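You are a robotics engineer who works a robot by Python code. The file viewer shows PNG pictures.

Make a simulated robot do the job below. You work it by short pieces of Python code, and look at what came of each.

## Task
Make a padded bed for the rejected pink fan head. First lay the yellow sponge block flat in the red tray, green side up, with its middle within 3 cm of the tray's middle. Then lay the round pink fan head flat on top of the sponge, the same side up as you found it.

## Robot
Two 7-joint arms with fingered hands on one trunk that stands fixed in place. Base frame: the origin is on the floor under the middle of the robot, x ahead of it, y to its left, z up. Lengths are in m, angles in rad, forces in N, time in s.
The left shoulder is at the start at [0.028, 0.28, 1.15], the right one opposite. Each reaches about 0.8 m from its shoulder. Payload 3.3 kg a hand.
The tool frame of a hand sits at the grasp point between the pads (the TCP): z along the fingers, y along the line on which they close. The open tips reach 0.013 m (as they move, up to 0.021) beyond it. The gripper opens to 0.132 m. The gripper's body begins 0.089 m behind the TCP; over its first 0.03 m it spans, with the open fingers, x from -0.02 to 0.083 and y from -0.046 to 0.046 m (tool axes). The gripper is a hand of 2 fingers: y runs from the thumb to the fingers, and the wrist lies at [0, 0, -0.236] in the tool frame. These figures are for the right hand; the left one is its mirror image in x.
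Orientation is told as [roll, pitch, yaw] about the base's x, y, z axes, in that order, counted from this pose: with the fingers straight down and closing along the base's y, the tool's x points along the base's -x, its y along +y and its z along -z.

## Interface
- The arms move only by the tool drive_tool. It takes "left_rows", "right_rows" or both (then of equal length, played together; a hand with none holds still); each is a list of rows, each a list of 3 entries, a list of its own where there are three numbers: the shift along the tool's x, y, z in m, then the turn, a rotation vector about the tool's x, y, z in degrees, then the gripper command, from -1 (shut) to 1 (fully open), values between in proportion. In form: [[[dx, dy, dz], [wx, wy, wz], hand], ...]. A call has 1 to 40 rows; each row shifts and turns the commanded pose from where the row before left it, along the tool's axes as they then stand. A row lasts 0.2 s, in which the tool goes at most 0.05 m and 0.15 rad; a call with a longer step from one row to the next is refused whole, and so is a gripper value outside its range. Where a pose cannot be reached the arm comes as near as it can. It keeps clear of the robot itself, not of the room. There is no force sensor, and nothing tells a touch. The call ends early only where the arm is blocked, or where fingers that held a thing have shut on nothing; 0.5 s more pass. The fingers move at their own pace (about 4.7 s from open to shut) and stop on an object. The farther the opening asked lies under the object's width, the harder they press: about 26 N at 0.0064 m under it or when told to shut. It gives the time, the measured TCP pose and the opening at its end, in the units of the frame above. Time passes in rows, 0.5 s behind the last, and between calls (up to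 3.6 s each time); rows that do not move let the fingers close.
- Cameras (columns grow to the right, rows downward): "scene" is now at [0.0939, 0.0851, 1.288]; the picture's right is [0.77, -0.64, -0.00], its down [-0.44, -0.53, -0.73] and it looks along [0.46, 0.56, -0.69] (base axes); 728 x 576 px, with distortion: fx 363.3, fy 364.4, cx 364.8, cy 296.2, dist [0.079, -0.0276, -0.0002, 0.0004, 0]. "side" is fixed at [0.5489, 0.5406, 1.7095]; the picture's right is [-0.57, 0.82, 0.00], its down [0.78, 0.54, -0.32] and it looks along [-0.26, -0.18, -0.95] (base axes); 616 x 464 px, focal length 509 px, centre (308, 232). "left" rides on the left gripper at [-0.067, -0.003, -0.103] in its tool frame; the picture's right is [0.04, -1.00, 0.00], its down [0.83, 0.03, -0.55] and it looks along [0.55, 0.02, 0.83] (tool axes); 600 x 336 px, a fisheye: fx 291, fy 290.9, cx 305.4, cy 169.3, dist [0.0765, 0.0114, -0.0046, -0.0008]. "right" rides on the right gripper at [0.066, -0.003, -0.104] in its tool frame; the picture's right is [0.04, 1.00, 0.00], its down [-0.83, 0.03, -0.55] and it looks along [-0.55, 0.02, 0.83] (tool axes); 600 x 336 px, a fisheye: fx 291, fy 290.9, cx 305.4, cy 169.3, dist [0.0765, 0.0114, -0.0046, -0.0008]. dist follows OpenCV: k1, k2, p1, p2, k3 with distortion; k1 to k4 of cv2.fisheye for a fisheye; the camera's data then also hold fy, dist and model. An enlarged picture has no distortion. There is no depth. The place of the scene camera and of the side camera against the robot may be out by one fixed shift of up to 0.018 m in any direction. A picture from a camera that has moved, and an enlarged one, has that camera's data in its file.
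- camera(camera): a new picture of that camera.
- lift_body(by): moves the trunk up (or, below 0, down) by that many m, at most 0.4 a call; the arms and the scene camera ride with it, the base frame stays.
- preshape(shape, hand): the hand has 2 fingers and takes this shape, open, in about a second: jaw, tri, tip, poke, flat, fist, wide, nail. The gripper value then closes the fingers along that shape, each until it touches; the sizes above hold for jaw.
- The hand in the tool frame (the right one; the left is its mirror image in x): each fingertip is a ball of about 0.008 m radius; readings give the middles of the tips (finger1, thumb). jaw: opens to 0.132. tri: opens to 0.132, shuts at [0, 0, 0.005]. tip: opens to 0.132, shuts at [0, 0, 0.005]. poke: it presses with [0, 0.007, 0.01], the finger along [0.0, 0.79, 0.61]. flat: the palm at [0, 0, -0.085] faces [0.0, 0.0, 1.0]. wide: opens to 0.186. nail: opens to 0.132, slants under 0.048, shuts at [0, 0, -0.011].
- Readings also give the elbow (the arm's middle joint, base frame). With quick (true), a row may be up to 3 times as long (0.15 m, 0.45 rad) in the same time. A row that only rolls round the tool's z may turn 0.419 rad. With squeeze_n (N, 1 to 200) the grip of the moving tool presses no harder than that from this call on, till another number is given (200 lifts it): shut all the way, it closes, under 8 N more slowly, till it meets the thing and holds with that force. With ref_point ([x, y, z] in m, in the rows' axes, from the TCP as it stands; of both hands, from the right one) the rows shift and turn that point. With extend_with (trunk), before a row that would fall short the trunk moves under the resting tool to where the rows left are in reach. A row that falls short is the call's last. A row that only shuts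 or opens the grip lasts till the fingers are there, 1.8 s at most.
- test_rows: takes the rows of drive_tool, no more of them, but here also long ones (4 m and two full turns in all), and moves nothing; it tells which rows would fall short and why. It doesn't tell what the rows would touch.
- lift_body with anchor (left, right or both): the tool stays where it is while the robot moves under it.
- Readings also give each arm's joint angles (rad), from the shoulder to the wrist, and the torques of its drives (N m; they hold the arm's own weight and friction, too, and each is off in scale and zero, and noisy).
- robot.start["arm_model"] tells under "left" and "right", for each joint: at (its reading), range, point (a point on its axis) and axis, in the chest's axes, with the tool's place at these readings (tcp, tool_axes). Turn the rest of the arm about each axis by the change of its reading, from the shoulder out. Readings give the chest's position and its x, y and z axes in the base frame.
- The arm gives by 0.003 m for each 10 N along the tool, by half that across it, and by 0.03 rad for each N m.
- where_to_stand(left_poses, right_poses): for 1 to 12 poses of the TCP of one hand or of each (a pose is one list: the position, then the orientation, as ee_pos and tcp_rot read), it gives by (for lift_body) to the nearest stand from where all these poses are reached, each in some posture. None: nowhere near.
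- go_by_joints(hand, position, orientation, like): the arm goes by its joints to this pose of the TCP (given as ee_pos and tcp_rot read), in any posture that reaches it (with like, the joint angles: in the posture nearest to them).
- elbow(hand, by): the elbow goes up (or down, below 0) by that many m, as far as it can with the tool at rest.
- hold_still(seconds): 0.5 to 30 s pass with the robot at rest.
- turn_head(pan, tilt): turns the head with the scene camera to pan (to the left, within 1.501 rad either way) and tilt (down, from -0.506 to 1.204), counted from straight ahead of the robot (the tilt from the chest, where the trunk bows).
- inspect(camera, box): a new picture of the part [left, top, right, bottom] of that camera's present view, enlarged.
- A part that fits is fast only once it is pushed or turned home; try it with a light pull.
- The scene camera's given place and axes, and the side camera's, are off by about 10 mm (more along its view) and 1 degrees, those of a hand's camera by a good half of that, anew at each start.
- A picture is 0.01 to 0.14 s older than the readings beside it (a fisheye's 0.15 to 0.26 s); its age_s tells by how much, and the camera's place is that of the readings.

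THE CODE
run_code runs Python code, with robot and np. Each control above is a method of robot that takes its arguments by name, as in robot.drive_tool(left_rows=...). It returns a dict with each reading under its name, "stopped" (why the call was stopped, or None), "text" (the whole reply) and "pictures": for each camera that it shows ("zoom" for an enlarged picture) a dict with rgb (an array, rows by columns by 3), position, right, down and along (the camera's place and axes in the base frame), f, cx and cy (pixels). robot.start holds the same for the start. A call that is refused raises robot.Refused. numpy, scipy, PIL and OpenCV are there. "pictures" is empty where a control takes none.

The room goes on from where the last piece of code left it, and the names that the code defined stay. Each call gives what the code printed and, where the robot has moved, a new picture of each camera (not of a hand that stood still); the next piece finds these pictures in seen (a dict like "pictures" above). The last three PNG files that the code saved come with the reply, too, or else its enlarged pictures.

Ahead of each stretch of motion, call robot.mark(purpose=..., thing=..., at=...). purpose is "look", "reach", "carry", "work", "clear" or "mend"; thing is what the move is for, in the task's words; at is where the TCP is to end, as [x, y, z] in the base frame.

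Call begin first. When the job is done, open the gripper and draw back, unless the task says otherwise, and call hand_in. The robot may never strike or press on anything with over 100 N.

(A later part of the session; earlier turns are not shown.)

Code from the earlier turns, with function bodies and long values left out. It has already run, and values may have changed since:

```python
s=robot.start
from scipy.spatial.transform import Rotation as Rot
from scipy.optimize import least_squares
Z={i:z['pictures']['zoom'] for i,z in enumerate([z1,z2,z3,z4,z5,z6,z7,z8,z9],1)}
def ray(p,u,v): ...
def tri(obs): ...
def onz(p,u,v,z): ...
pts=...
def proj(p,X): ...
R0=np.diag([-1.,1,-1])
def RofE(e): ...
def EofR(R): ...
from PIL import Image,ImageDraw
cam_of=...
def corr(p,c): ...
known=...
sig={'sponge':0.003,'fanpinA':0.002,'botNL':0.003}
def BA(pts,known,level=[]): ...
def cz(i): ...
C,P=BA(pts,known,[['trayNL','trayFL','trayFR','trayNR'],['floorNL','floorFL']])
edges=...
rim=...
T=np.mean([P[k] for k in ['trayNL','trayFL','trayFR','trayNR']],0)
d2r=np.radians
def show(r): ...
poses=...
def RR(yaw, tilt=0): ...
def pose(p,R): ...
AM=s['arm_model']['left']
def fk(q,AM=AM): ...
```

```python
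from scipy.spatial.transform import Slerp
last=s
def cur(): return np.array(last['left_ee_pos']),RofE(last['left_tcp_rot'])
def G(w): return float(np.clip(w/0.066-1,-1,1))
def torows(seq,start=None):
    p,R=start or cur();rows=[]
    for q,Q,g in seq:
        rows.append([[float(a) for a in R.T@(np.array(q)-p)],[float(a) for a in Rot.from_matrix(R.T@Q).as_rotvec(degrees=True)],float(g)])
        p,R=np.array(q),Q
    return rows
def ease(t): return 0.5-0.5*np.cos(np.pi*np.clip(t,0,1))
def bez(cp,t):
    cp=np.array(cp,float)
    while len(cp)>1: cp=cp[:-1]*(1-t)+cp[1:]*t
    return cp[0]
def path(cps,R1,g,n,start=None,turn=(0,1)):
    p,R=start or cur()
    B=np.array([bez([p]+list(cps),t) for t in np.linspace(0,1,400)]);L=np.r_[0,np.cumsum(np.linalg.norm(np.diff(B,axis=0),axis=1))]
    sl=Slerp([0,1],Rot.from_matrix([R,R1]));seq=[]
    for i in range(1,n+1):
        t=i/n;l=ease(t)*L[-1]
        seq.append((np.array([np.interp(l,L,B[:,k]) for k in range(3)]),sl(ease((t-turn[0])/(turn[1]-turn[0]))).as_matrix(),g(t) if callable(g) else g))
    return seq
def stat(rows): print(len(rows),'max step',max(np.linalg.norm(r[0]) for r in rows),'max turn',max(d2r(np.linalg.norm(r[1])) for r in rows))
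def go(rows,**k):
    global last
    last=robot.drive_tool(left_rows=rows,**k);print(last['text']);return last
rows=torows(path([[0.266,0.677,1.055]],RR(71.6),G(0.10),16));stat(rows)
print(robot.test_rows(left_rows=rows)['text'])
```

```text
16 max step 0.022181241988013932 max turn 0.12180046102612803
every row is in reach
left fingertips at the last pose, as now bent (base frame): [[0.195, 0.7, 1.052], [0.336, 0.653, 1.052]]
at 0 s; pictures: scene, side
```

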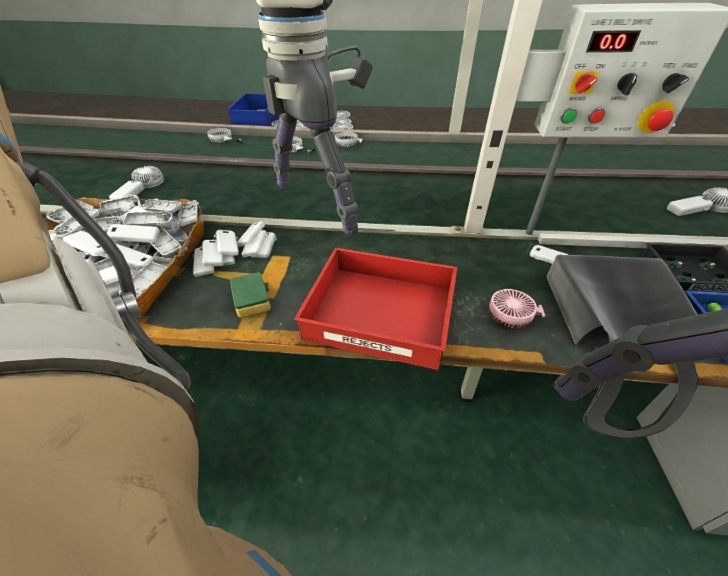

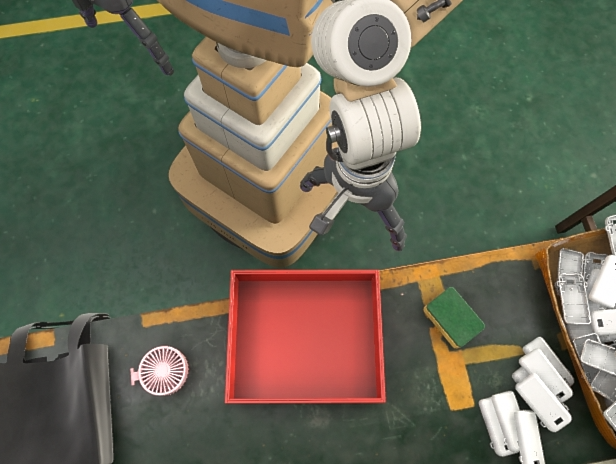

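```python
robot.mark(purpose='reach',thing='yellow sponge block',at=[0.266,0.677,0.777])
r=go(rows)
if r['stopped'] is None and np.linalg.norm(cur()[0]-[0.266,0.677,1.055])<0.008:
    last=robot.lift_body(by=-0.2);print(last['text'])
```

```text
t: 4.5
left_ee_pos: [0.2652, 0.6771, 1.0595]
left_tcp_rot: [0.001, -0.004, 1.246]
left_gripper_width: 0.1008
left_shape: jaw
left_fingertips: [[-0.0004, 0.0577, 0.0058], [0.0005, -0.0595, 0.0057]]
left_joint angles: [-0.335, 2.402, -0.389, 1.03, -1.248, 1.084, -2.243]
left_joint torques: [5.56, 13.05, 0.8, -4.91, 0.12, 0.06, 0.05]
left_elbow: [0.1281, 0.4825, 1.3342]
right_ee_pos: [0.2804, 0.0385, 1.0814]
right_tcp_rot: [-0.003, 0.001, -0.001]
right_gripper_width: 0.1318
right_shape: jaw
right_fingertips: [[0.0002, 0.0734, 0.0052], [0.0002, -0.0737, 0.005]]
right_joint angles: [2.806, -0.276, -2.086, 1.546, -0.471, 1.131, 2.204]
right_joint torques: [4.71, 7.76, 0.88, -6.4, 0.0, -0.03, 0.01]
right_elbow: [0.1388, -0.1764, 1.3976]
left joints allow a turn about the tool's z of: [1.396, -5.411]
trunk travel left (down, up): [-0.432, 0.329]
chest position: [0.0103, 0.0031, 1.1503]
chest axes: [[0.9991, -0.0001, -0.042], [0.0, 1.0, -0.0028], [0.042, 0.0028, 0.9991]]
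head pan, tilt: [0.88, 0.754]
t: 7.5
left_ee_pos: [0.2648, 0.677, 0.8588]
left_tcp_rot: [0.003, -0.001, 1.246]
left_gripper_width: 0.1008
left_shape: jaw
left_fingertips: [[-0.0004, 0.0577, 0.0058], [0.0005, -0.0595, 0.0057]]
left_joint angles: [-0.079, 2.543, -0.756, 1.319, -0.62, 1.147, -1.806]
left_joint torques: [4.47, 11.99, 0.7, -5.09, -0.1, -0.13, 0.09]
left_elbow: [0.1283, 0.4613, 1.1645]
right_ee_pos: [0.2806, 0.0377, 0.8831]
right_tcp_rot: [-0.001, 0.0, -0.001]
right_gripper_width: 0.1318
right_shape: jaw
right_fingertips: [[0.0002, 0.0734, 0.0052], [0.0002, -0.0737, 0.005]]
right_joint angles: [2.871, -0.236, -1.876, 1.576, -0.789, 1.077, 2.098]
right_joint torques: [4.4, 7.46, 1.66, -5.63, 0.07, -0.1, 0.02]
right_elbow: [0.1778, -0.1852, 1.1975]
trunk travel left (down, up): [-0.232, 0.529]
chest position: [0.0359, 0.003, 0.9491]
chest axes: [[0.9867, -0.0004, -0.1626], [0.0, 1.0, -0.0028], [0.1626, 0.0028, 0.9867]]
head pan, tilt: [0.88, 0.754]
at 7 s; pictures: scene, right, left, side
```

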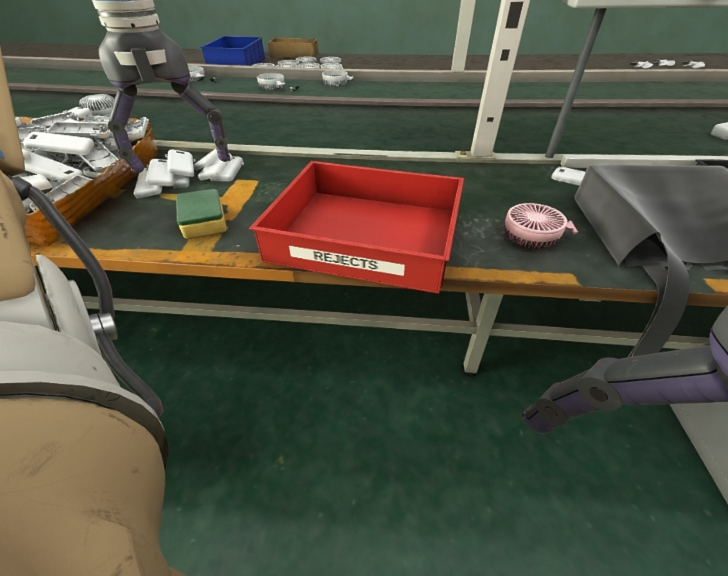

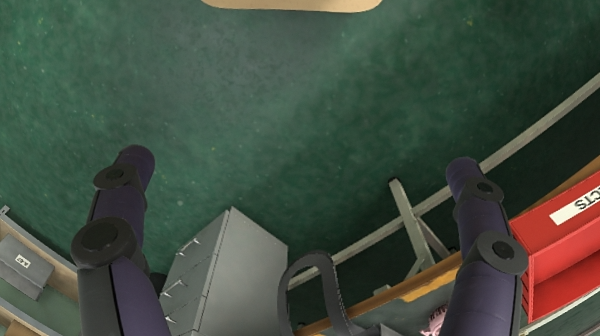

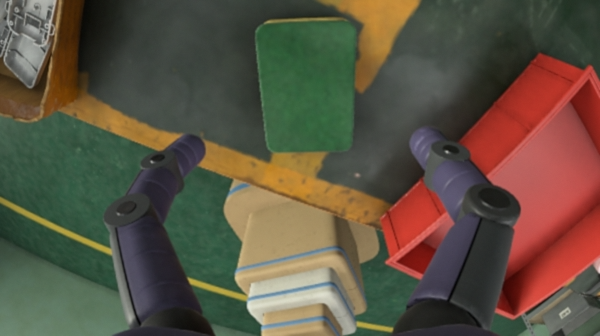

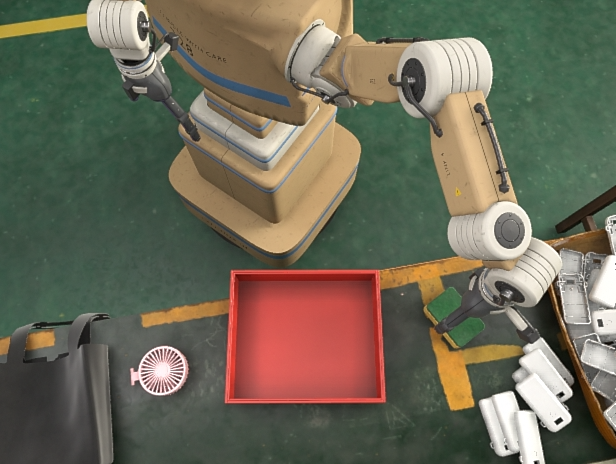

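```python
def boxlines(c,yaw,l,w,z0,z1):
    a=np.array([np.cos(d2r(yaw)),np.sin(d2r(yaw))]);b=np.array([-a[1],a[0]]);c=np.array(c)
    q=[c+i*a*l/2+j*b*w/2 for i,j in((1,1),(1,-1),(-1,-1),(-1,1),(1,1))]
    return [[np.r_[q[k]*(1-t)+q[k+1]*t,z] for k in range(4) for t in np.linspace(0,1,8)] for z in (z0,z1)]
def circ(c,r,z): return [np.array([c[0]+r*np.cos(t),c[1]+r*np.sin(t),z]) for t in np.linspace(0,2*np.pi,50)]
def overlay(cam,box,lines,name):
    p=robot.inspect(camera=cam,box=box)['pictures']['zoom'];i=max(Z)+1;Z[i]=p;cam_of[i]=cam
    q=cz(i);im=Image.fromarray(p['rgb']);d=ImageDraw.Draw(im)
    for L in lines: d.line([tuple(proj(q,X)) for X in L],fill=(0,255,255))
    im.save(name);print(name,i);return i
SL=boxlines([0.266,0.677],71.6,0.094,0.0645,0.751,0.781)
overlay('left',[220,0,400,180],SL,'a.png')
overlay('scene',[160,175,245,250],SL,'b.png')
FL=[circ([0.641,0.303],0.041,0.785),circ([0.641,0.303],0.042,0.77),circ([0.641,0.303],0.035,0.751)]
overlay('scene',[495,190,585,260],FL,'c.png')
rows=torows(path([[0.266,0.677,0.773]],RR(71.6),G(0.10),7));stat(rows)
print(robot.test_rows(left_rows=rows)['text'])
```

```text
a.png 21
b.png 22
c.png 23
7 max step 0.019094163350681988 max turn 0.001075342358292942
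every row is in reach
left fingertips at the last pose, as now bent (base frame): [[0.212, 0.695, 0.765], [0.323, 0.659, 0.766]]
at 7 s; pictures: scene, side, a.png, b.png, c.png
```

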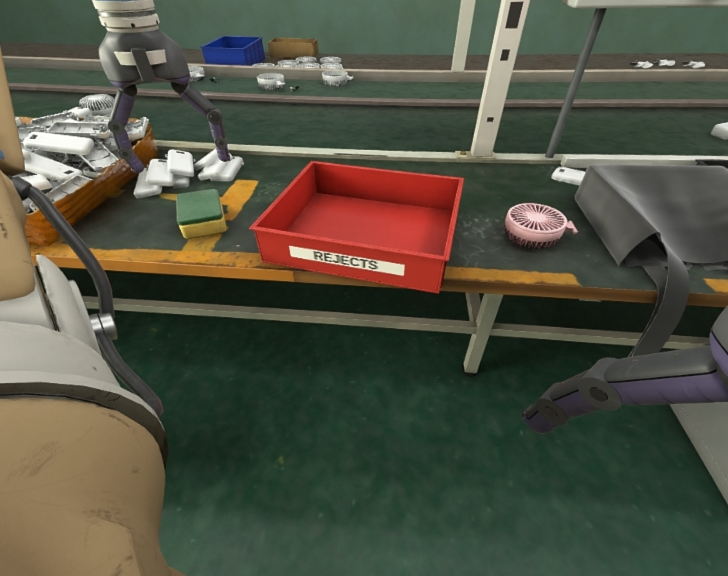

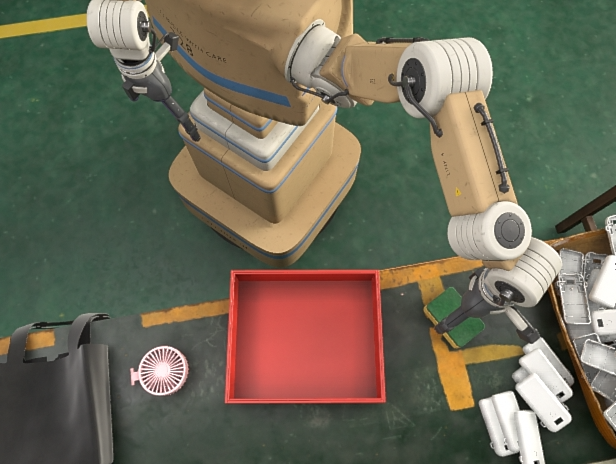

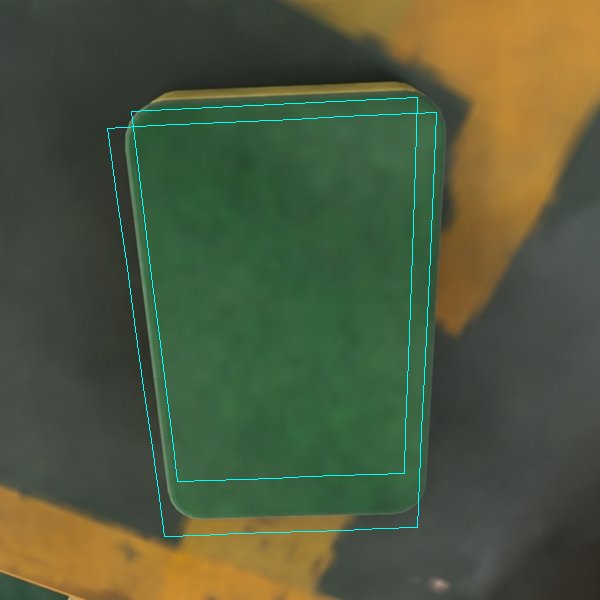

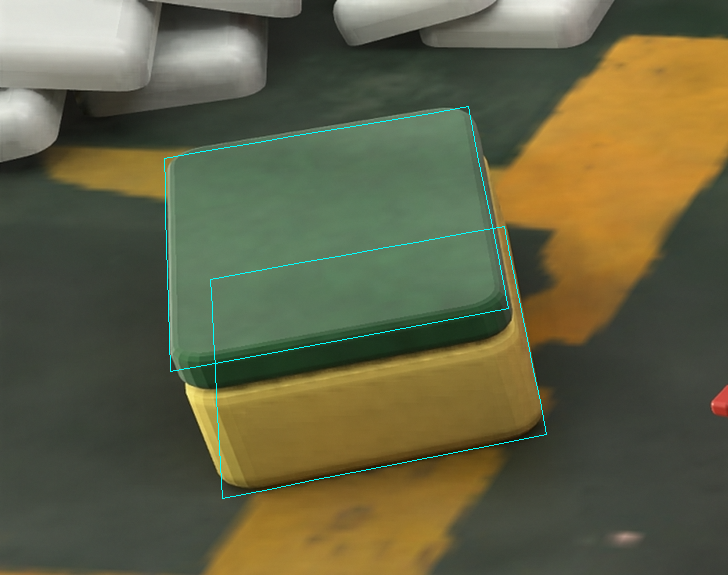

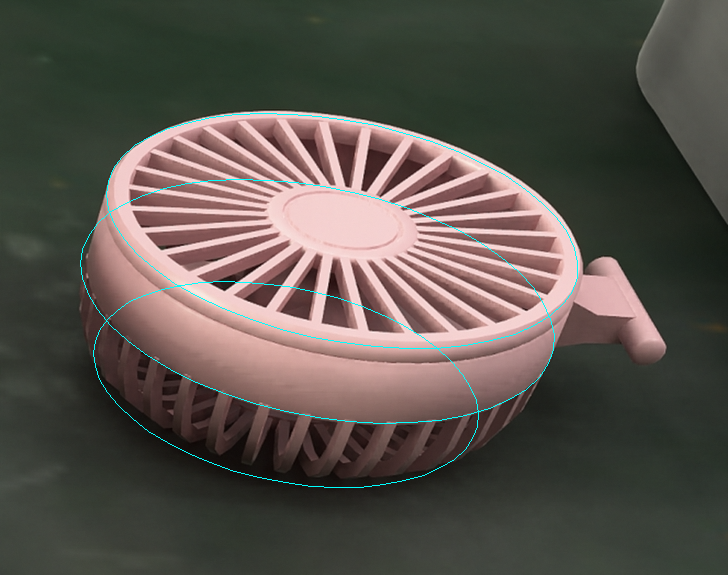

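```python
def center_px(E):
    cs=[]
    for a in range(4):
        p,q=np.array(E[a],float);r,t=np.array(E[(a+1)%4],float)
        k=np.linalg.solve(np.array([q-p,r-t]).T,r-p);cs.append(p+k[0]*(q-p))
    p,q,r,t=cs[0],cs[2],cs[1],cs[3]
    k=np.linalg.solve(np.array([q-p,r-t]).T,r-p);return p+k[0]*(q-p)
edges[21]=[[(195,518),(400,513)],[(126,150),(167,485)],[(160,102),(405,92)],[(446,135),(427,485)]]
pts['sponge']=[(i,*center_px(E)) for i,E in edges.items()];sig['sponge']=0.002
pts['spot']+=[(21,439,585),(22,625,538)];pts['fan'].append((23,342,221))
C,P=BA(pts,known,[['trayNL','trayFL','trayFR','trayNR'],['floorNL','floorFL']])
print(onz(cz(21),*center_px(edges[21]),0.781))
```

```text
cost 14.579778590063913 168
{'scene': array([-0.0027,  0.0017,  0.0072,  0.0093, -0.003 ,  0.0027]), 'side': array([ 0.0036, -0.0036,  0.0046, -0.0053,  0.0047,  0.0062]), 'left': array([ 0.0031,  0.0073, -0.0079,  0.0074, -0.0115, -0.0003]), 'right': array([ 0.0003, -0.0043,  0.0045,  0.0004,  0.0084,  0.0011])}
fan [0.6428 0.3033 0.7853] [0.0015 0.0011 0.0015]
fanpinA [0.6731 0.2537 0.7687] [0.0023 0.0014 0.0026]
spot [0.2791 0.5799 0.7479] [0.0007 0.0008 0.0011]
trayNL [0.2819 0.5188 0.808 ] [0.0007 0.0008 0.0013]
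trayFL [0.4687 0.6499 0.8076] [0.0011 0.0014 0.0014]
trayFR [0.6219 0.4295 0.8079] [0.0014 0.0012 0.0014]
trayNR [0.4354 0.2992 0.8079] [0.0011 0.001  0.0014]
floorFL [0.4672 0.6396 0.7521] [0.003  0.0053 0.0043]
botNL [0.2872 0.5153 0.7534] [0.0029 0.0088 0.0091]
sponge [0.2686 0.6803 0.7784] [0.0008 0.0008 0.0017]
floorNL [0.2915 0.5178 0.752 ] [0.0013 0.0011 0.0044]
[0.2689 0.6812 0.781 ]
at 7 s; pictures: none, as the robot has not moved
```

```python
robot.mark(purpose='reach',thing='yellow sponge block',at=[0.2682,0.6803,0.773])
rows=torows(path([[0.2682,0.6803,0.773]],RR(71.6),G(0.10),7))
rows+=[[[0,0,0],[0,0,0],-1]]
r=go(rows,squeeze_n=10)
```

```text
t: 14.3
left_ee_pos: [0.2687, 0.6796, 0.7712]
left_tcp_rot: [-0.005, -0.001, 1.255]
left_gripper_width: 0.0279
left_shape: jaw
left_fingertips: [[0.0005, 0.0039, 0.0046], [-0.0001, -0.0376, 0.0042]]
left_joint angles: [-0.094, 2.386, -0.7, 1.429, -0.579, 0.899, -1.728]
left_joint torques: [4.52, 12.92, 1.25, -5.07, 0.09, 0.03, 0.05]
left_elbow: [0.1233, 0.4922, 1.1347]
right_ee_pos: [0.2811, 0.0375, 0.8829]
right_tcp_rot: [-0.003, 0.001, -0.001]
right_gripper_width: 0.1318
right_shape: jaw
right_fingertips: [[0.0002, 0.0734, 0.0052], [0.0002, -0.0737, 0.005]]
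right_joint angles: [2.869, -0.236, -1.878, 1.576, -0.789, 1.075, 2.098]
right_joint torques: [4.68, 7.9, 2.15, -5.72, 0.0, -0.03, 0.01]
right_elbow: [0.1786, -0.187, 1.1943]
left joints allow a turn about the tool's z of: [2.443, -5.236]
trunk travel left (down, up): [-0.232, 0.529]
chest position: [0.0361, 0.0031, 0.949]
chest axes: [[0.9867, -0.0005, -0.1628], [0.0, 1.0, -0.0029], [0.1628, 0.0029, 0.9867]]
head pan, tilt: [0.88, 0.754]
at 14 s; pictures: scene, left, side
```

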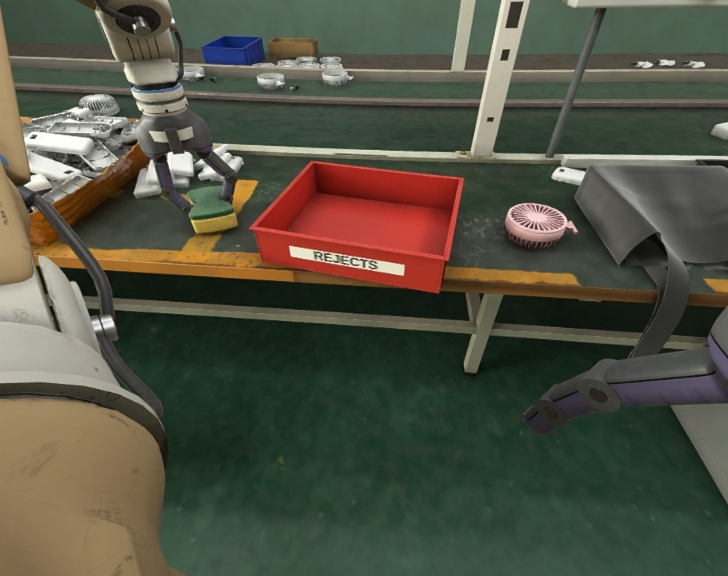

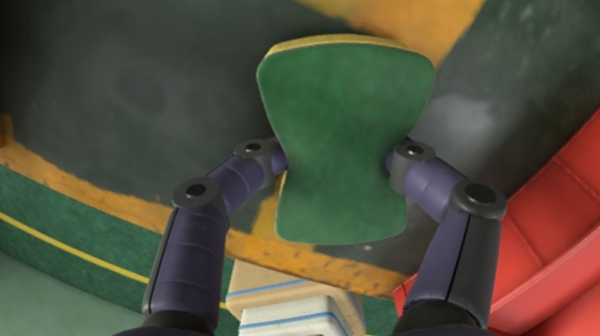

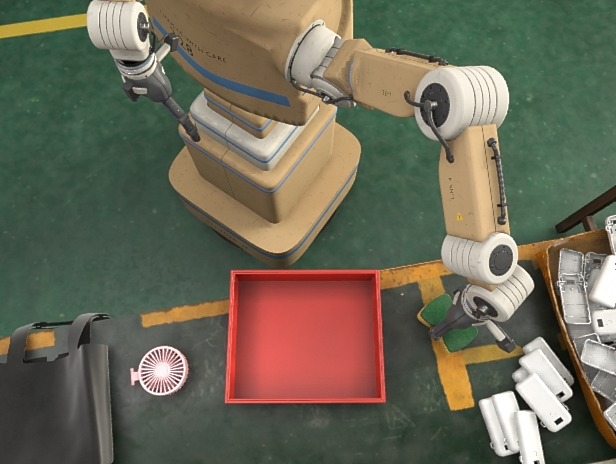

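```python
a=robot.inspect(camera='scene',box=[155,155,265,250])
b=robot.inspect(camera='side',box=[400,270,510,365])
T=np.mean([P[k] for k in ['trayNL','trayFL','trayFR','trayNR']],0);print(T)
c=robot.camera(camera='left');print(c['text'])
Image.fromarray(c['pictures']['left']['rgb']).save('a.png');Image.fromarray(a['pictures']['zoom']['rgb']).save('b.png');Image.fromarray(b['pictures']['zoom']['rgb']).save('c.png')
```

```text
[0.4519 0.4743 0.8079]
taken
at 14 s; pictures: a.png, b.png, c.png
```

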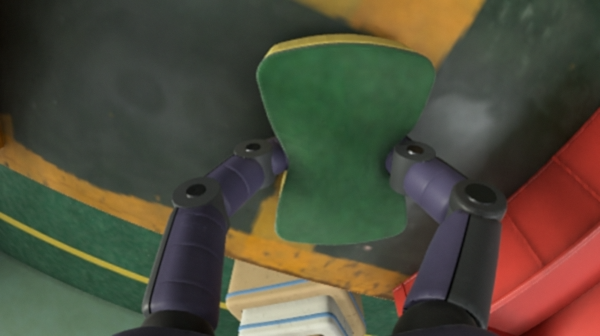

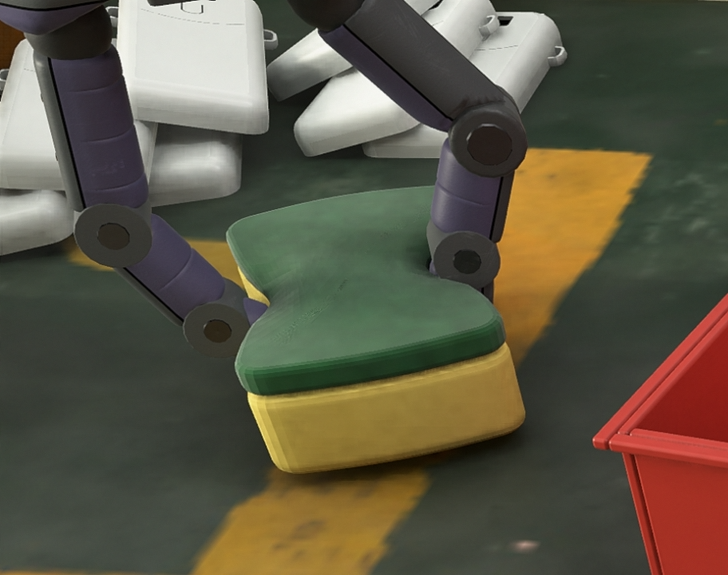

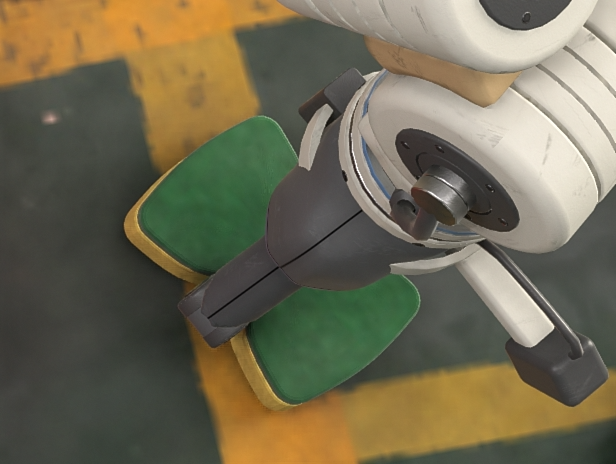

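```python
Rp=RR(35);tp=T+0.014*Rp[:,1];tp[2]=0.776;print(tp)
p0=cur()[0]
def at(p,z): return [p[0],p[1],z]
seq=path([at(p0,0.90),at(p0,0.91),at(tp,0.91),at(tp,0.87),tp],Rp,-1,24,turn=(0.2,0.85))
nrm=np.array([-0.574,0.819,0])
for q,Q,g in seq: print(q,round((q-P['trayNL'])@nrm,3))
rows=torows(seq);stat(rows)
print(robot.test_rows(left_rows=rows)['text'])
```

```text
[0.4439 0.4858 0.776 ]
[0.2687 0.6796 0.773 ] 0.139
[0.2687 0.6796 0.7784] 0.139
[0.2687 0.6796 0.7872] 0.139
[0.2689 0.6794 0.7994] 0.139
[0.2694 0.6788 0.8146] 0.138
[0.2711 0.6769 0.8325] 0.136
[0.2756 0.672  0.8521] 0.129
[0.2849 0.6617 0.87  ] 0.115
[0.299  0.6461 0.8827] 0.094
[0.3157 0.6276 0.8901] 0.07
[0.3336 0.6078 0.8935] 0.043
[0.352  0.5874 0.8939] 0.016
[0.3704 0.5672 0.8918] -0.011
[0.3882 0.5475 0.8871] -0.038
[0.4049 0.529  0.8795] -0.062
[0.4197 0.5126 0.8687] -0.084
[0.4314 0.4997 0.854 ] -0.102
[0.4388 0.4915 0.8366] -0.112
[0.4422 0.4877 0.8193] -0.118
[0.4435 0.4863 0.8041] -0.119
[0.4438 0.4859 0.792 ] -0.12
[0.4439 0.4858 0.7832] -0.12
[0.4439 0.4858 0.7778] -0.12
[0.4439 0.4858 0.776 ] -0.12
24 max step 0.027424986762534794 max turn 0.06473829638624419
left hand would fall short: row 16 (row 16: joint 2, 5 at its end (1 is at the shoulder); short by 0.012 m and 0.035 rad; another posture of the arm reaches the last pose; with extend_with the robot looks for a place from which the rows are in reach)
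left fingertips at the last pose, as now bent (base frame): [[0.441, 0.49, 0.771], [0.465, 0.455, 0.771]]
at 14 s; pictures: scene, side
```

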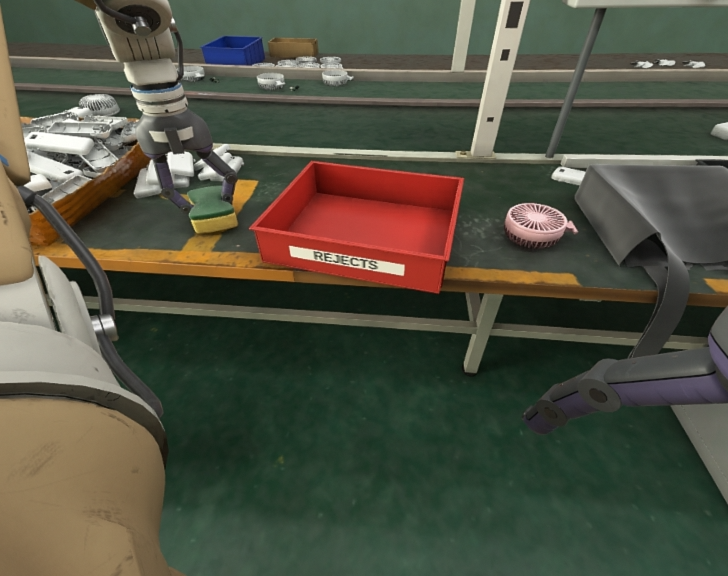

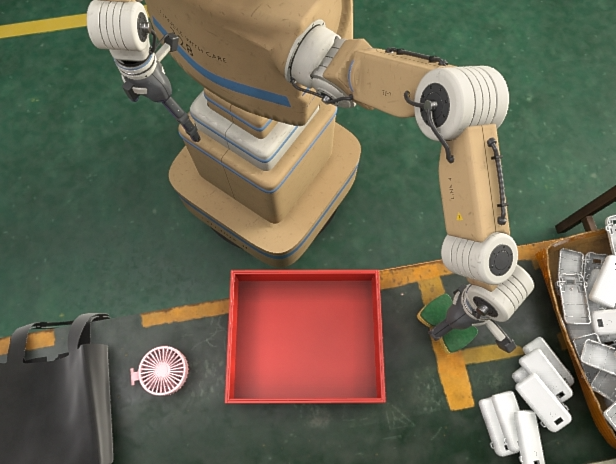

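```python
LO,HI=np.array(AM['range']).T
AX=np.array(AM['axis']);AX=AX/np.linalg.norm(AX,axis=1)[:,None];PT=np.array(AM['point']);AT=np.array(AM['at'])
KX=[np.array([[0,-a[2],a[1]],[a[2],0,-a[0]],[-a[1],a[0],0]]) for a in AX];KK=[k@k for k in KX]
TCP0=np.array(AM['tcp']);TA0=np.array(AM['tool_axes']).T
def fkw(q):
    R=np.array(last['chest axes']).T;t=np.array(last['chest position']);pp=[];aa=[]
    for j in range(7):
        pp.append(R@PT[j]+t);aa.append(R@AX[j]);d=q[j]-AT[j]
        Rj=np.eye(3)+np.sin(d)*KX[j]+(1-np.cos(d))*KK[j]
        t=R@(PT[j]-Rj@PT[j])+t;R=R@Rj
    p=R@TCP0+t;pp=np.array(pp);aa=np.array(aa)
    return p,R@TA0,pp,np.vstack([np.cross(aa,p-pp).T,aa.T])
def ik(q,p,R,it=30):
    q=np.array(q,float)
    for _ in range(it):
        a,A,pp,J=fkw(q);e=np.r_[p-a,Rot.from_matrix(R@A.T).as_rotvec()]
        if np.linalg.norm(e)<1e-5:break
        dq=J.T@np.linalg.solve(J@J.T+1e-5*np.eye(6),e);q+=dq*min(1,0.4/np.abs(dq).max())
    return q,np.linalg.norm(e)
def selfmotion(q,p,R,n=80,step=0.15):
    q,e=ik(q,p,R);out=[]
    for sg in(1,-1):
        x=q.copy();prev=None;L=[]
        for i in range(n):
            N=np.linalg.svd(fkw(x)[3])[2][-1]
            if prev is None: N=N*np.sign(N[2])*sg
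            elif N@prev<0:N=-N
            prev=N;x,e=ik(x+step*N,p,R);L.append(x)
            if min((x-LO).min(),(HI-x).min())<-0.5:break
        out=out+L if sg==1 else L[::-1]+[q]+out
    return out
def mg(x): return min((x-LO).min(),(HI-x).min())
qn=np.array(last['left_joint angles']);print(fkw(qn)[:2],cur())
for nm,p,R in (('now',*cur()),('up',np.array(at(p0,0.86)),cur()[1]),('over',np.array([0.41,0.52,0.865]),RR(45)),('tray',tp,Rp),('fan',np.array([0.642,0.303,0.78]),RR(0,25)),('fanpl',np.array([0.45,0.474,0.81]),RR(15,25))):
    print(nm)
    for x in selfmotion(qn,p,R)[::3]: print('  ',x.round(2),round(mg(x),2),fkw(x)[2][3].round(3))
```

```text
(array([0.2665, 0.6774, 0.7742]), array([[-0.3117, -0.9502,  0.0077],
       [-0.9501,  0.3117,  0.0017],
       [-0.004 , -0.0068, -1.    ]])) (array([0.2687, 0.6796, 0.7712]), array([[-0.3106, -0.9505,  0.0051],
       [-0.9505,  0.3106, -0.0006],
       [-0.001 , -0.005 , -1.    ]]))
now
   [-1.2   2.38 -2.18  0.72  2.   -0.24 -0.33] -0.53 [0.239 0.499 1.003]
   [-1.09  2.44 -1.95  0.87  1.86  0.07 -0.35] -0.39 [0.245 0.489 1.021]
   [-0.96  2.49 -1.75  1.01  1.67  0.35 -0.42] -0.21 [0.244 0.479 1.045]
   [-0.81  2.53 -1.57  1.15  1.44  0.59 -0.54] 0.03 [0.236 0.471 1.073]
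   [-0.66  2.56 -1.41  1.27  1.15  0.75 -0.71] 0.01 [0.223 0.465 1.099]
   [-0.52  2.57 -1.27  1.36  0.83  0.86 -0.91] -0.0 [0.204 0.462 1.12 ]
   [-0.4   2.56 -1.13  1.42  0.48  0.92 -1.11] 0.01 [0.184 0.463 1.134]
   [-0.28  2.52 -0.99  1.45  0.13  0.94 -1.32] 0.05 [0.163 0.47  1.141]
   [-0.19  2.46 -0.85  1.44 -0.23  0.94 -1.52] 0.11 [0.144 0.481 1.14 ]
   [-0.12  2.38 -0.69  1.41 -0.58  0.91 -1.73] 0.19 [0.128 0.496 1.131]
   [-0.07  2.28 -0.52  1.34 -0.91  0.84 -1.93] 0.29 [0.117 0.512 1.115]
   [-0.05  2.16 -0.32  1.25 -1.21  0.72 -2.11] 0.25 [0.111 0.528 1.093]
   [-0.07  2.05 -0.08  1.13 -1.47  0.56 -2.26] -0.01 [0.11  0.541 1.068]
   [-0.14  1.94  0.21  1.02 -1.67  0.36 -2.36] -0.2 [0.113 0.55  1.045]
   [-0.27  1.87  0.54  0.92 -1.8   0.17 -2.42] -0.33 [0.117 0.555 1.027]
   [-0.45  1.83  0.88  0.83 -1.9  -0.01 -2.44] -0.43 [0.123 0.557 1.015]
   [-0.65  1.81  1.23  0.75 -1.97 -0.17 -2.46] -0.5 [0.13  0.557 1.006]
up
   [-0.2   1.94 -0.1   0.76  1.64  2.56  0.52] -0.55 [0.116 0.553 1.033]
   [-0.23  2.03 -0.38  0.67  1.72  2.25  0.43] -0.25 [0.124 0.546 1.048]
   [-0.29  2.11 -0.65  0.59  1.77  1.93  0.35] -0.31 [0.133 0.539 1.058]
   [-0.36  2.18 -0.92  0.53  1.81  1.6   0.27] -0.34 [0.141 0.533 1.067]
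   [-0.42  2.24 -1.2   0.5   1.82  1.28  0.18] -0.35 [0.15  0.525 1.075]
   [-0.49  2.33 -1.46  0.56  1.79  0.99  0.04] -0.33 [0.164 0.512 1.088]
   [-0.48  2.44 -1.5   0.8   1.61  0.97 -0.2 ] -0.14 [0.177 0.491 1.108]
   [-0.42  2.52 -1.42  1.    1.34  1.06 -0.44] 0.05 [0.177 0.474 1.128]
   [-0.35  2.57 -1.33  1.15  1.02  1.13 -0.69] -0.01 [0.172 0.46  1.145]
   [-0.28  2.61 -1.22  1.25  0.69  1.17 -0.93] -0.04 [0.163 0.452 1.158]
   [-0.21  2.62 -1.11  1.31  0.33  1.19 -1.17] -0.05 [0.152 0.448 1.165]
   [-0.16  2.6  -0.98  1.32 -0.02  1.2  -1.41] -0.04 [0.143 0.451 1.168]
   [-0.12  2.56 -0.84  1.3  -0.38  1.19 -1.64] 0.0 [0.136 0.458 1.164]
   [-0.11  2.51 -0.7   1.24 -0.72  1.17 -1.88] 0.06 [0.134 0.468 1.156]
   [-0.13  2.44 -0.55  1.14 -1.05  1.12 -2.11] 0.13 [0.137 0.48  1.144]
   [-0.18  2.37 -0.39  1.   -1.35  1.06 -2.35] 0.12 [0.145 0.492 1.127]
   [-0.27  2.31 -0.22  0.81 -1.6   0.98 -2.58] -0.13 [0.159 0.5   1.109]
   [-0.43  2.29 -0.12  0.57 -1.78  0.97 -2.81] -0.32 [0.182 0.502 1.089]
   [-0.56  2.34 -0.32  0.5  -1.82  1.25 -2.96] -0.35 [0.202 0.497 1.076]
   [-0.65  2.38 -0.59  0.52 -1.81  1.59 -3.05] -0.34 [0.214 0.494 1.068]
   [-0.74  2.42 -0.86  0.59 -1.78  1.91 -3.13] -0.31 [0.224 0.49  1.059]
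   [-0.84  2.45 -1.13  0.67 -1.72  2.24 -3.21] -0.26 [0.235 0.486 1.049]
   [-0.96  2.47 -1.37  0.76 -1.64  2.56 -3.31] -0.55 [0.246 0.483 1.034]
over
   [-0.91  2.88 -1.82  0.72  2.    0.23 -0.21] -0.54 [0.291 0.383 1.083]
   [-0.82  2.91 -1.57  0.88  1.86  0.52 -0.24] -0.39 [0.284 0.374 1.1  ]
   [-0.71  2.93 -1.34  1.03  1.65  0.77 -0.33] -0.37 [0.272 0.368 1.121]
   [-0.6   2.95 -1.15  1.18  1.39  0.94 -0.5 ] -0.38 [0.256 0.362 1.141]
   [-0.5   2.95 -0.99  1.3   1.07  1.05 -0.71] -0.39 [0.239 0.359 1.159]
   [-0.42  2.94 -0.84  1.38  0.74  1.11 -0.92] -0.37 [0.222 0.36  1.172]
   [-0.35  2.91 -0.69  1.43  0.39  1.15 -1.14] -0.34 [0.208 0.365 1.18 ]
   [-0.3   2.86 -0.54  1.45  0.03  1.16 -1.36] -0.3 [0.197 0.376 1.183]
   [-0.27  2.8  -0.38  1.44 -0.32  1.15 -1.57] -0.23 [0.191 0.389 1.181]
   [-0.28  2.72 -0.21  1.4  -0.67  1.12 -1.79] -0.16 [0.19  0.404 1.174]
   [-0.31  2.65 -0.04  1.32 -1.    1.07 -2.  ] -0.08 [0.195 0.42  1.162]
   [-0.37  2.57  0.16  1.21 -1.31  0.98 -2.2 ] -0.01 [0.203 0.434 1.146]
   [-0.45  2.5   0.39  1.08 -1.57  0.83 -2.37] -0.11 [0.213 0.446 1.128]
   [-0.55  2.44  0.66  0.94 -1.78  0.64 -2.48] -0.31 [0.223 0.456 1.109]
   [-0.66  2.4   0.96  0.81 -1.93  0.4  -2.53] -0.46 [0.232 0.461 1.092]
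tray
   [-0.79  3.07 -1.08  1.34  1.19  0.72 -0.78] -0.51 [0.297 0.326 1.103]
   [-0.68  3.03 -0.87  1.42  0.88  0.83 -0.95] -0.47 [0.279 0.334 1.125]
   [-0.58  2.97 -0.68  1.48  0.55  0.89 -1.14] -0.41 [0.261 0.348 1.141]
   [-0.51  2.89 -0.49  1.51  0.21  0.92 -1.33] -0.33 [0.246 0.366 1.15 ]
   [-0.47  2.8  -0.31  1.51 -0.14  0.92 -1.52] -0.23 [0.234 0.387 1.151]
   [-0.46  2.69 -0.11  1.49 -0.48  0.9  -1.71] -0.13 [0.227 0.41  1.143]
   [-0.48  2.59  0.1   1.44 -0.81  0.84 -1.89] -0.02 [0.225 0.432 1.129]
   [-0.55  2.49  0.34  1.37 -1.11  0.75 -2.06] 0.08 [0.227 0.451 1.109]
   [-0.64  2.4   0.6   1.28 -1.37  0.62 -2.2 ] 0.1 [0.232 0.466 1.086]
   [-0.77  2.33  0.9   1.18 -1.58  0.46 -2.3 ] -0.11 [0.238 0.476 1.062]
   [-0.92  2.3   1.22  1.09 -1.75  0.27 -2.37] -0.28 [0.246 0.481 1.039]
   [-1.06  2.29  1.55  0.99 -1.89  0.06 -2.4 ] -0.43 [0.254 0.481 1.019]
fan
   [-0.73  3.09 -0.01  1.22 -0.01  0.6  -1.62] -0.53 [0.297 0.295 1.108]
   [-0.75  2.99  0.23  1.2  -0.31  0.58 -1.84] -0.43 [0.298 0.318 1.103]
   [-0.8   2.9   0.47  1.16 -0.6   0.52 -2.05] -0.34 [0.302 0.337 1.09 ]
   [-0.88  2.83  0.73  1.08 -0.86  0.43 -2.25] -0.27 [0.308 0.351 1.072]
   [-0.98  2.79  1.01  0.99 -1.08  0.3  -2.44] -0.22 [0.315 0.36  1.051]
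   [-1.08  2.77  1.3   0.88 -1.27  0.12 -2.61] -0.2 [0.322 0.362 1.03 ]
   [-1.18  2.77  1.6   0.77 -1.4  -0.1  -2.76] -0.2 [0.327 0.36  1.012]
   [-1.27  2.79  1.91  0.67 -1.49 -0.35 -2.88] -0.22 [0.331 0.356 0.996]
   [-1.34  2.82  2.22  0.59 -1.55 -0.63 -3.  ] -0.25 [0.335 0.352 0.983]
   [-1.41  2.85  2.54  0.54 -1.58 -0.91 -3.1 ] -0.29 [0.337 0.349 0.97 ]
   [-1.47  2.89  2.86  0.53 -1.58 -1.21 -3.2 ] -0.33 [0.339 0.344 0.955]
fanpl
   [-0.3   3.09 -0.68  1.98  0.4   0.3  -1.7 ] -0.52 [0.201 0.315 1.197]
   [-0.18  2.92 -0.47  1.99  0.08  0.32 -1.79] -0.35 [0.172 0.359 1.203]
   [-0.11  2.72 -0.26  1.99 -0.25  0.31 -1.89] -0.16 [0.149 0.406 1.193]
   [-0.07  2.52 -0.05  1.98 -0.57  0.28 -1.99] 0.05 [0.136 0.452 1.17 ]
   [-0.1   2.32  0.19  1.95 -0.87  0.23 -2.08] 0.24 [0.132 0.49  1.135]
   [-0.2   2.15  0.48  1.93 -1.14  0.16 -2.15] 0.33 [0.138 0.517 1.097]
   [-0.38  2.04  0.8   1.9  -1.35  0.09 -2.2 ] 0.12 [0.147 0.532 1.064]
   [-0.61  1.97  1.13  1.87 -1.51  0.03 -2.23] -0.05 [0.158 0.539 1.037]
   [-0.86  1.95  1.48  1.85 -1.65 -0.04 -2.25] -0.18 [0.169 0.541 1.014]
   [-1.11  1.96  1.82  1.83 -1.78 -0.1  -2.26] -0.31 [0.181 0.54  0.993]
   [-1.34  2.    2.16  1.8  -1.92 -0.18 -2.27] -0.46 [0.195 0.535 0.972]
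at 14 s; pictures: none, as the robot has not moved
```

```python
from scipy.optimize import minimize
def best(p,R,q0):
    q,e=ik(q0,p,R,60)
    if e>1e-3:return None,-9
    L=[x for x in selfmotion(q,p,R,n=35,step=0.12)]
    x=max(L,key=mg);return x,mg(x)
qf=np.array([-0.8,2.5,0.8,1.1,-1.0,0.4,-2.2])
for yaw in (-15,-30,-45,-60):
    for tilt in (25,30,35,40,45,50):
        x,m=best(np.array([0.639,0.305,0.78]),RR(yaw,tilt),qf)
        print(yaw,tilt,None if x is None else x.round(2),round(m,3))
```

```text
-15 25 [-1.08  2.71  1.3   0.88 -1.22  0.23 -2.9 ] -0.14
-15 30 [-1.15  2.57  1.47  1.08 -1.21  0.04 -2.86] -0.008
-15 35 [-1.06  2.48  1.27  1.3  -1.    0.05 -2.7 ] 0.082
-15 40 [-1.    2.42  1.12  1.45 -0.82 -0.   -2.61] 0.142
-15 45 [-0.97  2.37  1.04  1.56 -0.68 -0.09 -2.59] 0.182
-15 50 [-0.9   2.35  0.87  1.65 -0.49 -0.17 -2.55] 0.216
-30 25 [-1.    2.73  0.99  0.86 -1.    0.56 -3.04] -0.161
-30 30 [-1.01  2.59  1.08  1.05 -0.94  0.42 -3.  ] -0.027
-30 35 [-0.99  2.49  1.06  1.21 -0.81  0.34 -2.93] 0.075
-30 40 [-0.93  2.43  0.92  1.35 -0.6   0.29 -2.83] 0.138
-30 45 [-0.91  2.37  0.85  1.44 -0.46  0.22 -2.81] 0.195
-30 50 [-0.86  2.35  0.69  1.52 -0.24  0.16 -2.76] 0.216
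-45 25 [-0.96  2.78  0.63  0.81 -0.63  0.9  -3.05] -0.218
-45 30 [-0.96  2.67  0.77  0.92 -0.66  0.77 -3.1 ] -0.103
-45 35 [-0.92  2.58  0.7   1.07 -0.45  0.7  -2.98] -0.018
-45 40 [-0.9   2.51  0.66  1.17 -0.31  0.64 -2.93] 0.053
-45 45 [-0.9   2.46  0.61  1.24 -0.16  0.58 -2.89] 0.108
-45 50 [-0.9   2.42  0.55  1.28  0.    0.53 -2.85] 0.149
-60 25 [-1.17  2.83  0.19  0.36  0.63  1.28 -2.27] -0.263
-60 30 [-1.01  2.75  0.44  0.73 -0.13  1.11 -2.96] -0.189
-60 35 [-1.02  2.68  0.59  0.78 -0.26  1.05 -3.11] -0.11
-60 40 [-1.02  2.6   0.59  0.85 -0.12  1.   -3.04] -0.04
-60 45 [-1.04  2.54  0.58  0.89  0.04  0.97 -2.97] 0.021
-60 50 [-1.07  2.5   0.57  0.9   0.21  0.94 -2.89] 0.066
at 14 s; pictures: none, as the robot has not moved
```

```python
def carry(tl,yawp,h=0.89,n=24):
    Rp=RR(yawp);tp=T+0.014*Rp[:,1];tp[2]=0.776
    seq=path([at(p0,h),at(p0,h+0.01),at(tp,h),at(tp,0.83),tp],Rp,-1,n,turn=(0.2,0.85));out=[]
    for i,(q,Q,g) in enumerate(seq):
        t=(i+1)/n;a=tl*ease((t-0.15)/0.35)*(1-ease((t-0.55)/0.35))
        out.append((q,Q@Rot.from_rotvec([0,-d2r(a),0]).as_matrix(),g))
    return out,tp
for tl in (6,10,14):
    seq,tp=carry(tl,35);rows=torows(seq);stat(rows);print(seq[12][1][:,2])
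    print(tl,robot.test_rows(left_rows=rows)['text'])
seq,tp=carry(10,35);x=qn
for q,Q,g in seq:
    x,m=best(q,Q,x)
    cs=[q+Q@np.array([a*0.05,-0.017+b*0.034,0.024]) for a in(-1,1) for b in(-1,1)]
    print(q,x.round(2),round(m,2),'wall d',np.round([min((c-P['trayNL'])@nrm for c in cs),max((c-P['trayNL'])@nrm for c in cs)],3),'low',round(min(c[2] for c in cs),3))
```

```text
24 max step 0.025483090838521617 max turn 0.06473829638624418
[ 0.0667  0.0817 -0.9944]
6 every row is in reach
left fingertips at the last pose, as now bent (base frame): [[0.441, 0.489, 0.771], [0.465, 0.455, 0.771]]
24 max step 0.02548309083852162 max turn 0.06473829638624418
[ 0.1092  0.1361 -0.9847]
10 every row is in reach
left fingertips at the last pose, as now bent (base frame): [[0.441, 0.489, 0.771], [0.465, 0.455, 0.771]]
24 max step 0.025483090838521617 max turn 0.06473829638624419
[ 0.1513  0.1899 -0.9701]
14 every row is in reach
left fingertips at the last pose, as now bent (base frame): [[0.441, 0.489, 0.771], [0.465, 0.455, 0.771]]
[0.2687 0.6796 0.7729] [-0.05  2.21 -0.41  1.29 -1.1   0.78 -2.04] 0.35 wall d [0.068 0.183] low 0.749
[0.2687 0.6796 0.7779] [-0.05  2.22 -0.41  1.28 -1.1   0.8  -2.05] 0.34 wall d [0.068 0.183] low 0.754
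[0.2687 0.6796 0.7861] [-0.06  2.24 -0.41  1.27 -1.11  0.82 -2.06] 0.32 wall d [0.068 0.183] low 0.762
[0.2689 0.6794 0.7974] [-0.06  2.27 -0.42  1.25 -1.12  0.85 -2.07] 0.3 wall d [0.068 0.182] low 0.773
[0.2695 0.6788 0.8115] [-0.05  2.3  -0.42  1.24 -1.13  0.88 -2.08] 0.27 wall d [0.067 0.182] low 0.787
[0.2712 0.6768 0.8282] [-0.03  2.31 -0.37  1.22 -1.23  0.85 -2.14] 0.24 wall d [0.065 0.179] low 0.802
[0.2758 0.6718 0.846 ] [-0.01  2.35 -0.36  1.25 -1.24  0.85 -2.14] 0.22 wall d [0.059 0.172] low 0.819
[0.2852 0.6613 0.8617] [ 0.02  2.38 -0.32  1.29 -1.25  0.83 -2.13] 0.18 wall d [0.046 0.157] low 0.833
[0.2989 0.6462 0.872 ] [ 0.04  2.41 -0.27  1.36 -1.25  0.8  -2.09] 0.15 wall d [0.027 0.136] low 0.842
[0.3147 0.6287 0.8772] [ 0.04  2.39 -0.14  1.4  -1.32  0.72 -2.09] 0.14 wall d [0.005 0.111] low 0.846
[0.3315 0.6102 0.8788] [ 0.03  2.41 -0.08  1.46 -1.3   0.7  -2.05] 0.16 wall d [-0.019  0.084] low 0.847
[0.3485 0.5913 0.8777] [ 0.    2.42 -0.02  1.49 -1.28  0.7  -2.02] 0.15 wall d [-0.043  0.056] low 0.845
[0.3655 0.5725 0.8745] [-0.05  2.4   0.1   1.5  -1.33  0.66 -2.04] 0.14 wall d [-0.066  0.028] low 0.842
[0.3819 0.5544 0.8693] [-0.1   2.41  0.15  1.51 -1.29  0.67 -2.02] 0.15 wall d [-0.088  0.   ] low 0.837
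[0.3974 0.5372 0.8622] [-0.18  2.4   0.26  1.48 -1.33  0.65 -2.06] 0.14 wall d [-0.109 -0.025] low 0.831
[0.4116 0.5216 0.8533] [-0.25  2.43  0.3   1.46 -1.29  0.68 -2.07] 0.14 wall d [-0.128 -0.049] low 0.823
[0.4237 0.5081 0.8423] [-0.35  2.43  0.39  1.4  -1.33  0.68 -2.12] 0.13 wall d [-0.145 -0.07 ] low 0.813
[0.4333 0.4976 0.8294] [-0.42  2.46  0.4   1.36 -1.3   0.71 -2.14] 0.11 wall d [-0.157 -0.085] low 0.802
[0.4395 0.4907 0.8154] [-0.5   2.45  0.48  1.31 -1.34  0.7  -2.19] 0.12 wall d [-0.165 -0.096] low 0.79
[0.4426 0.4873 0.802 ] [-0.55  2.46  0.48  1.29 -1.32  0.71 -2.19] 0.11 wall d [-0.169 -0.101] low 0.777
[0.4437 0.4861 0.7909] [-0.58  2.45  0.49  1.29 -1.3   0.71 -2.18] 0.11 wall d [-0.171 -0.103] low 0.767
[0.4439 0.4858 0.7827] [-0.59  2.44  0.5   1.3  -1.29  0.69 -2.17] 0.13 wall d [-0.171 -0.103] low 0.759
[0.4439 0.4858 0.7777] [-0.6   2.43  0.5   1.31 -1.28  0.68 -2.16] 0.13 wall d [-0.171 -0.103] low 0.754
[0.4439 0.4858 0.776 ] [-0.61  2.43  0.5   1.31 -1.28  0.67 -2.15] 0.14 wall d [-0.171 -0.103] low 0.752
at 14 s; pictures: scene, side
```

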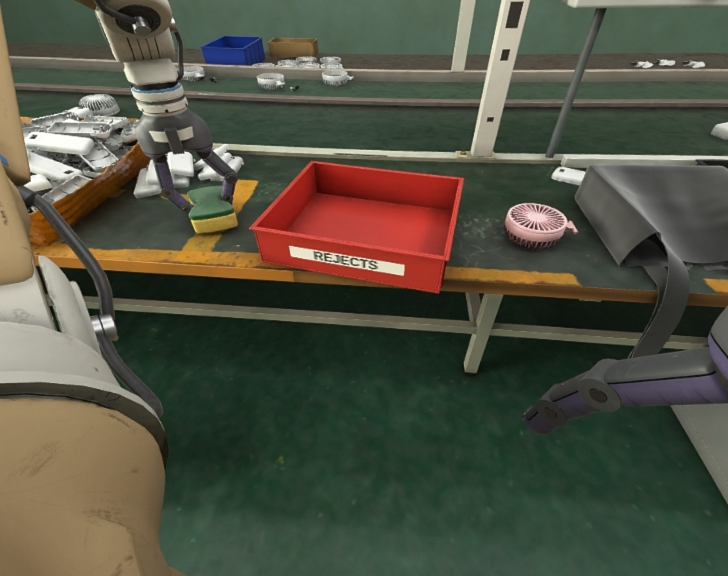

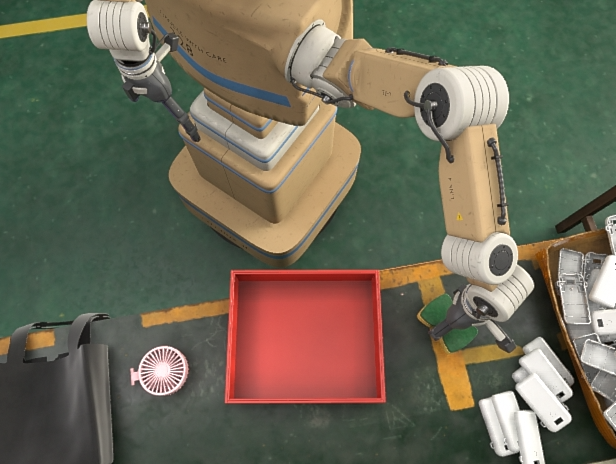

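```python
seq,tp=carry(8,35);rows=torows(seq)
t=robot.test_rows(left_rows=rows)['text'];print(t)
if t.startswith('every row'):
    robot.mark(purpose='carry',thing='yellow sponge block',at=[float(a) for a in tp])
    r=go(rows)
    SL=boxlines(T[:2],35,0.094,0.0645,0.752,0.782)
    overlay('scene',[300,160,430,270],SL,'a.png')
```

```text
every row is in reach
left fingertips at the last pose, as now bent (base frame): [[0.441, 0.489, 0.772], [0.465, 0.455, 0.772]]
t: 19.4
left_ee_pos: [0.4425, 0.4853, 0.7762]
left_tcp_rot: [0.0, -0.001, 0.608]
left_gripper_width: 0.0261
left_shape: jaw
left_fingertips: [[-0.0004, 0.0039, 0.0048], [-0.0001, -0.0376, 0.0042]]
left_joint angles: [-0.517, 2.487, 0.318, 1.401, -1.089, 0.749, -2.039]
left_joint torques: [9.35, 6.08, 2.18, -3.64, 0.1, -0.11, 0.1]
left_elbow: [0.2219, 0.4529, 1.1135]
right_ee_pos: [0.2811, 0.0375, 0.8829]
right_tcp_rot: [-0.003, 0.001, -0.001]
right_gripper_width: 0.1318
right_shape: jaw
right_fingertips: [[0.0002, 0.0734, 0.0052], [0.0002, -0.0737, 0.005]]
right_joint angles: [2.869, -0.237, -1.876, 1.576, -0.789, 1.075, 2.101]
right_joint torques: [4.59, 7.97, 2.09, -5.82, 0.0, -0.03, 0.01]
right_elbow: [0.175, -0.1863, 1.1957]
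left joints allow a turn about the tool's z of: [1.047, -5.236]
trunk travel left (down, up): [-0.232, 0.529]
chest position: [0.0367, 0.0031, 0.9498]
chest axes: [[0.9866, -0.0004, -0.1633], [0.0, 1.0, -0.0023], [0.1633, 0.0022, 0.9866]]
head pan, tilt: [0.88, 0.754]
a.png 24
at 19 s; pictures: scene, left, side, a.png
```

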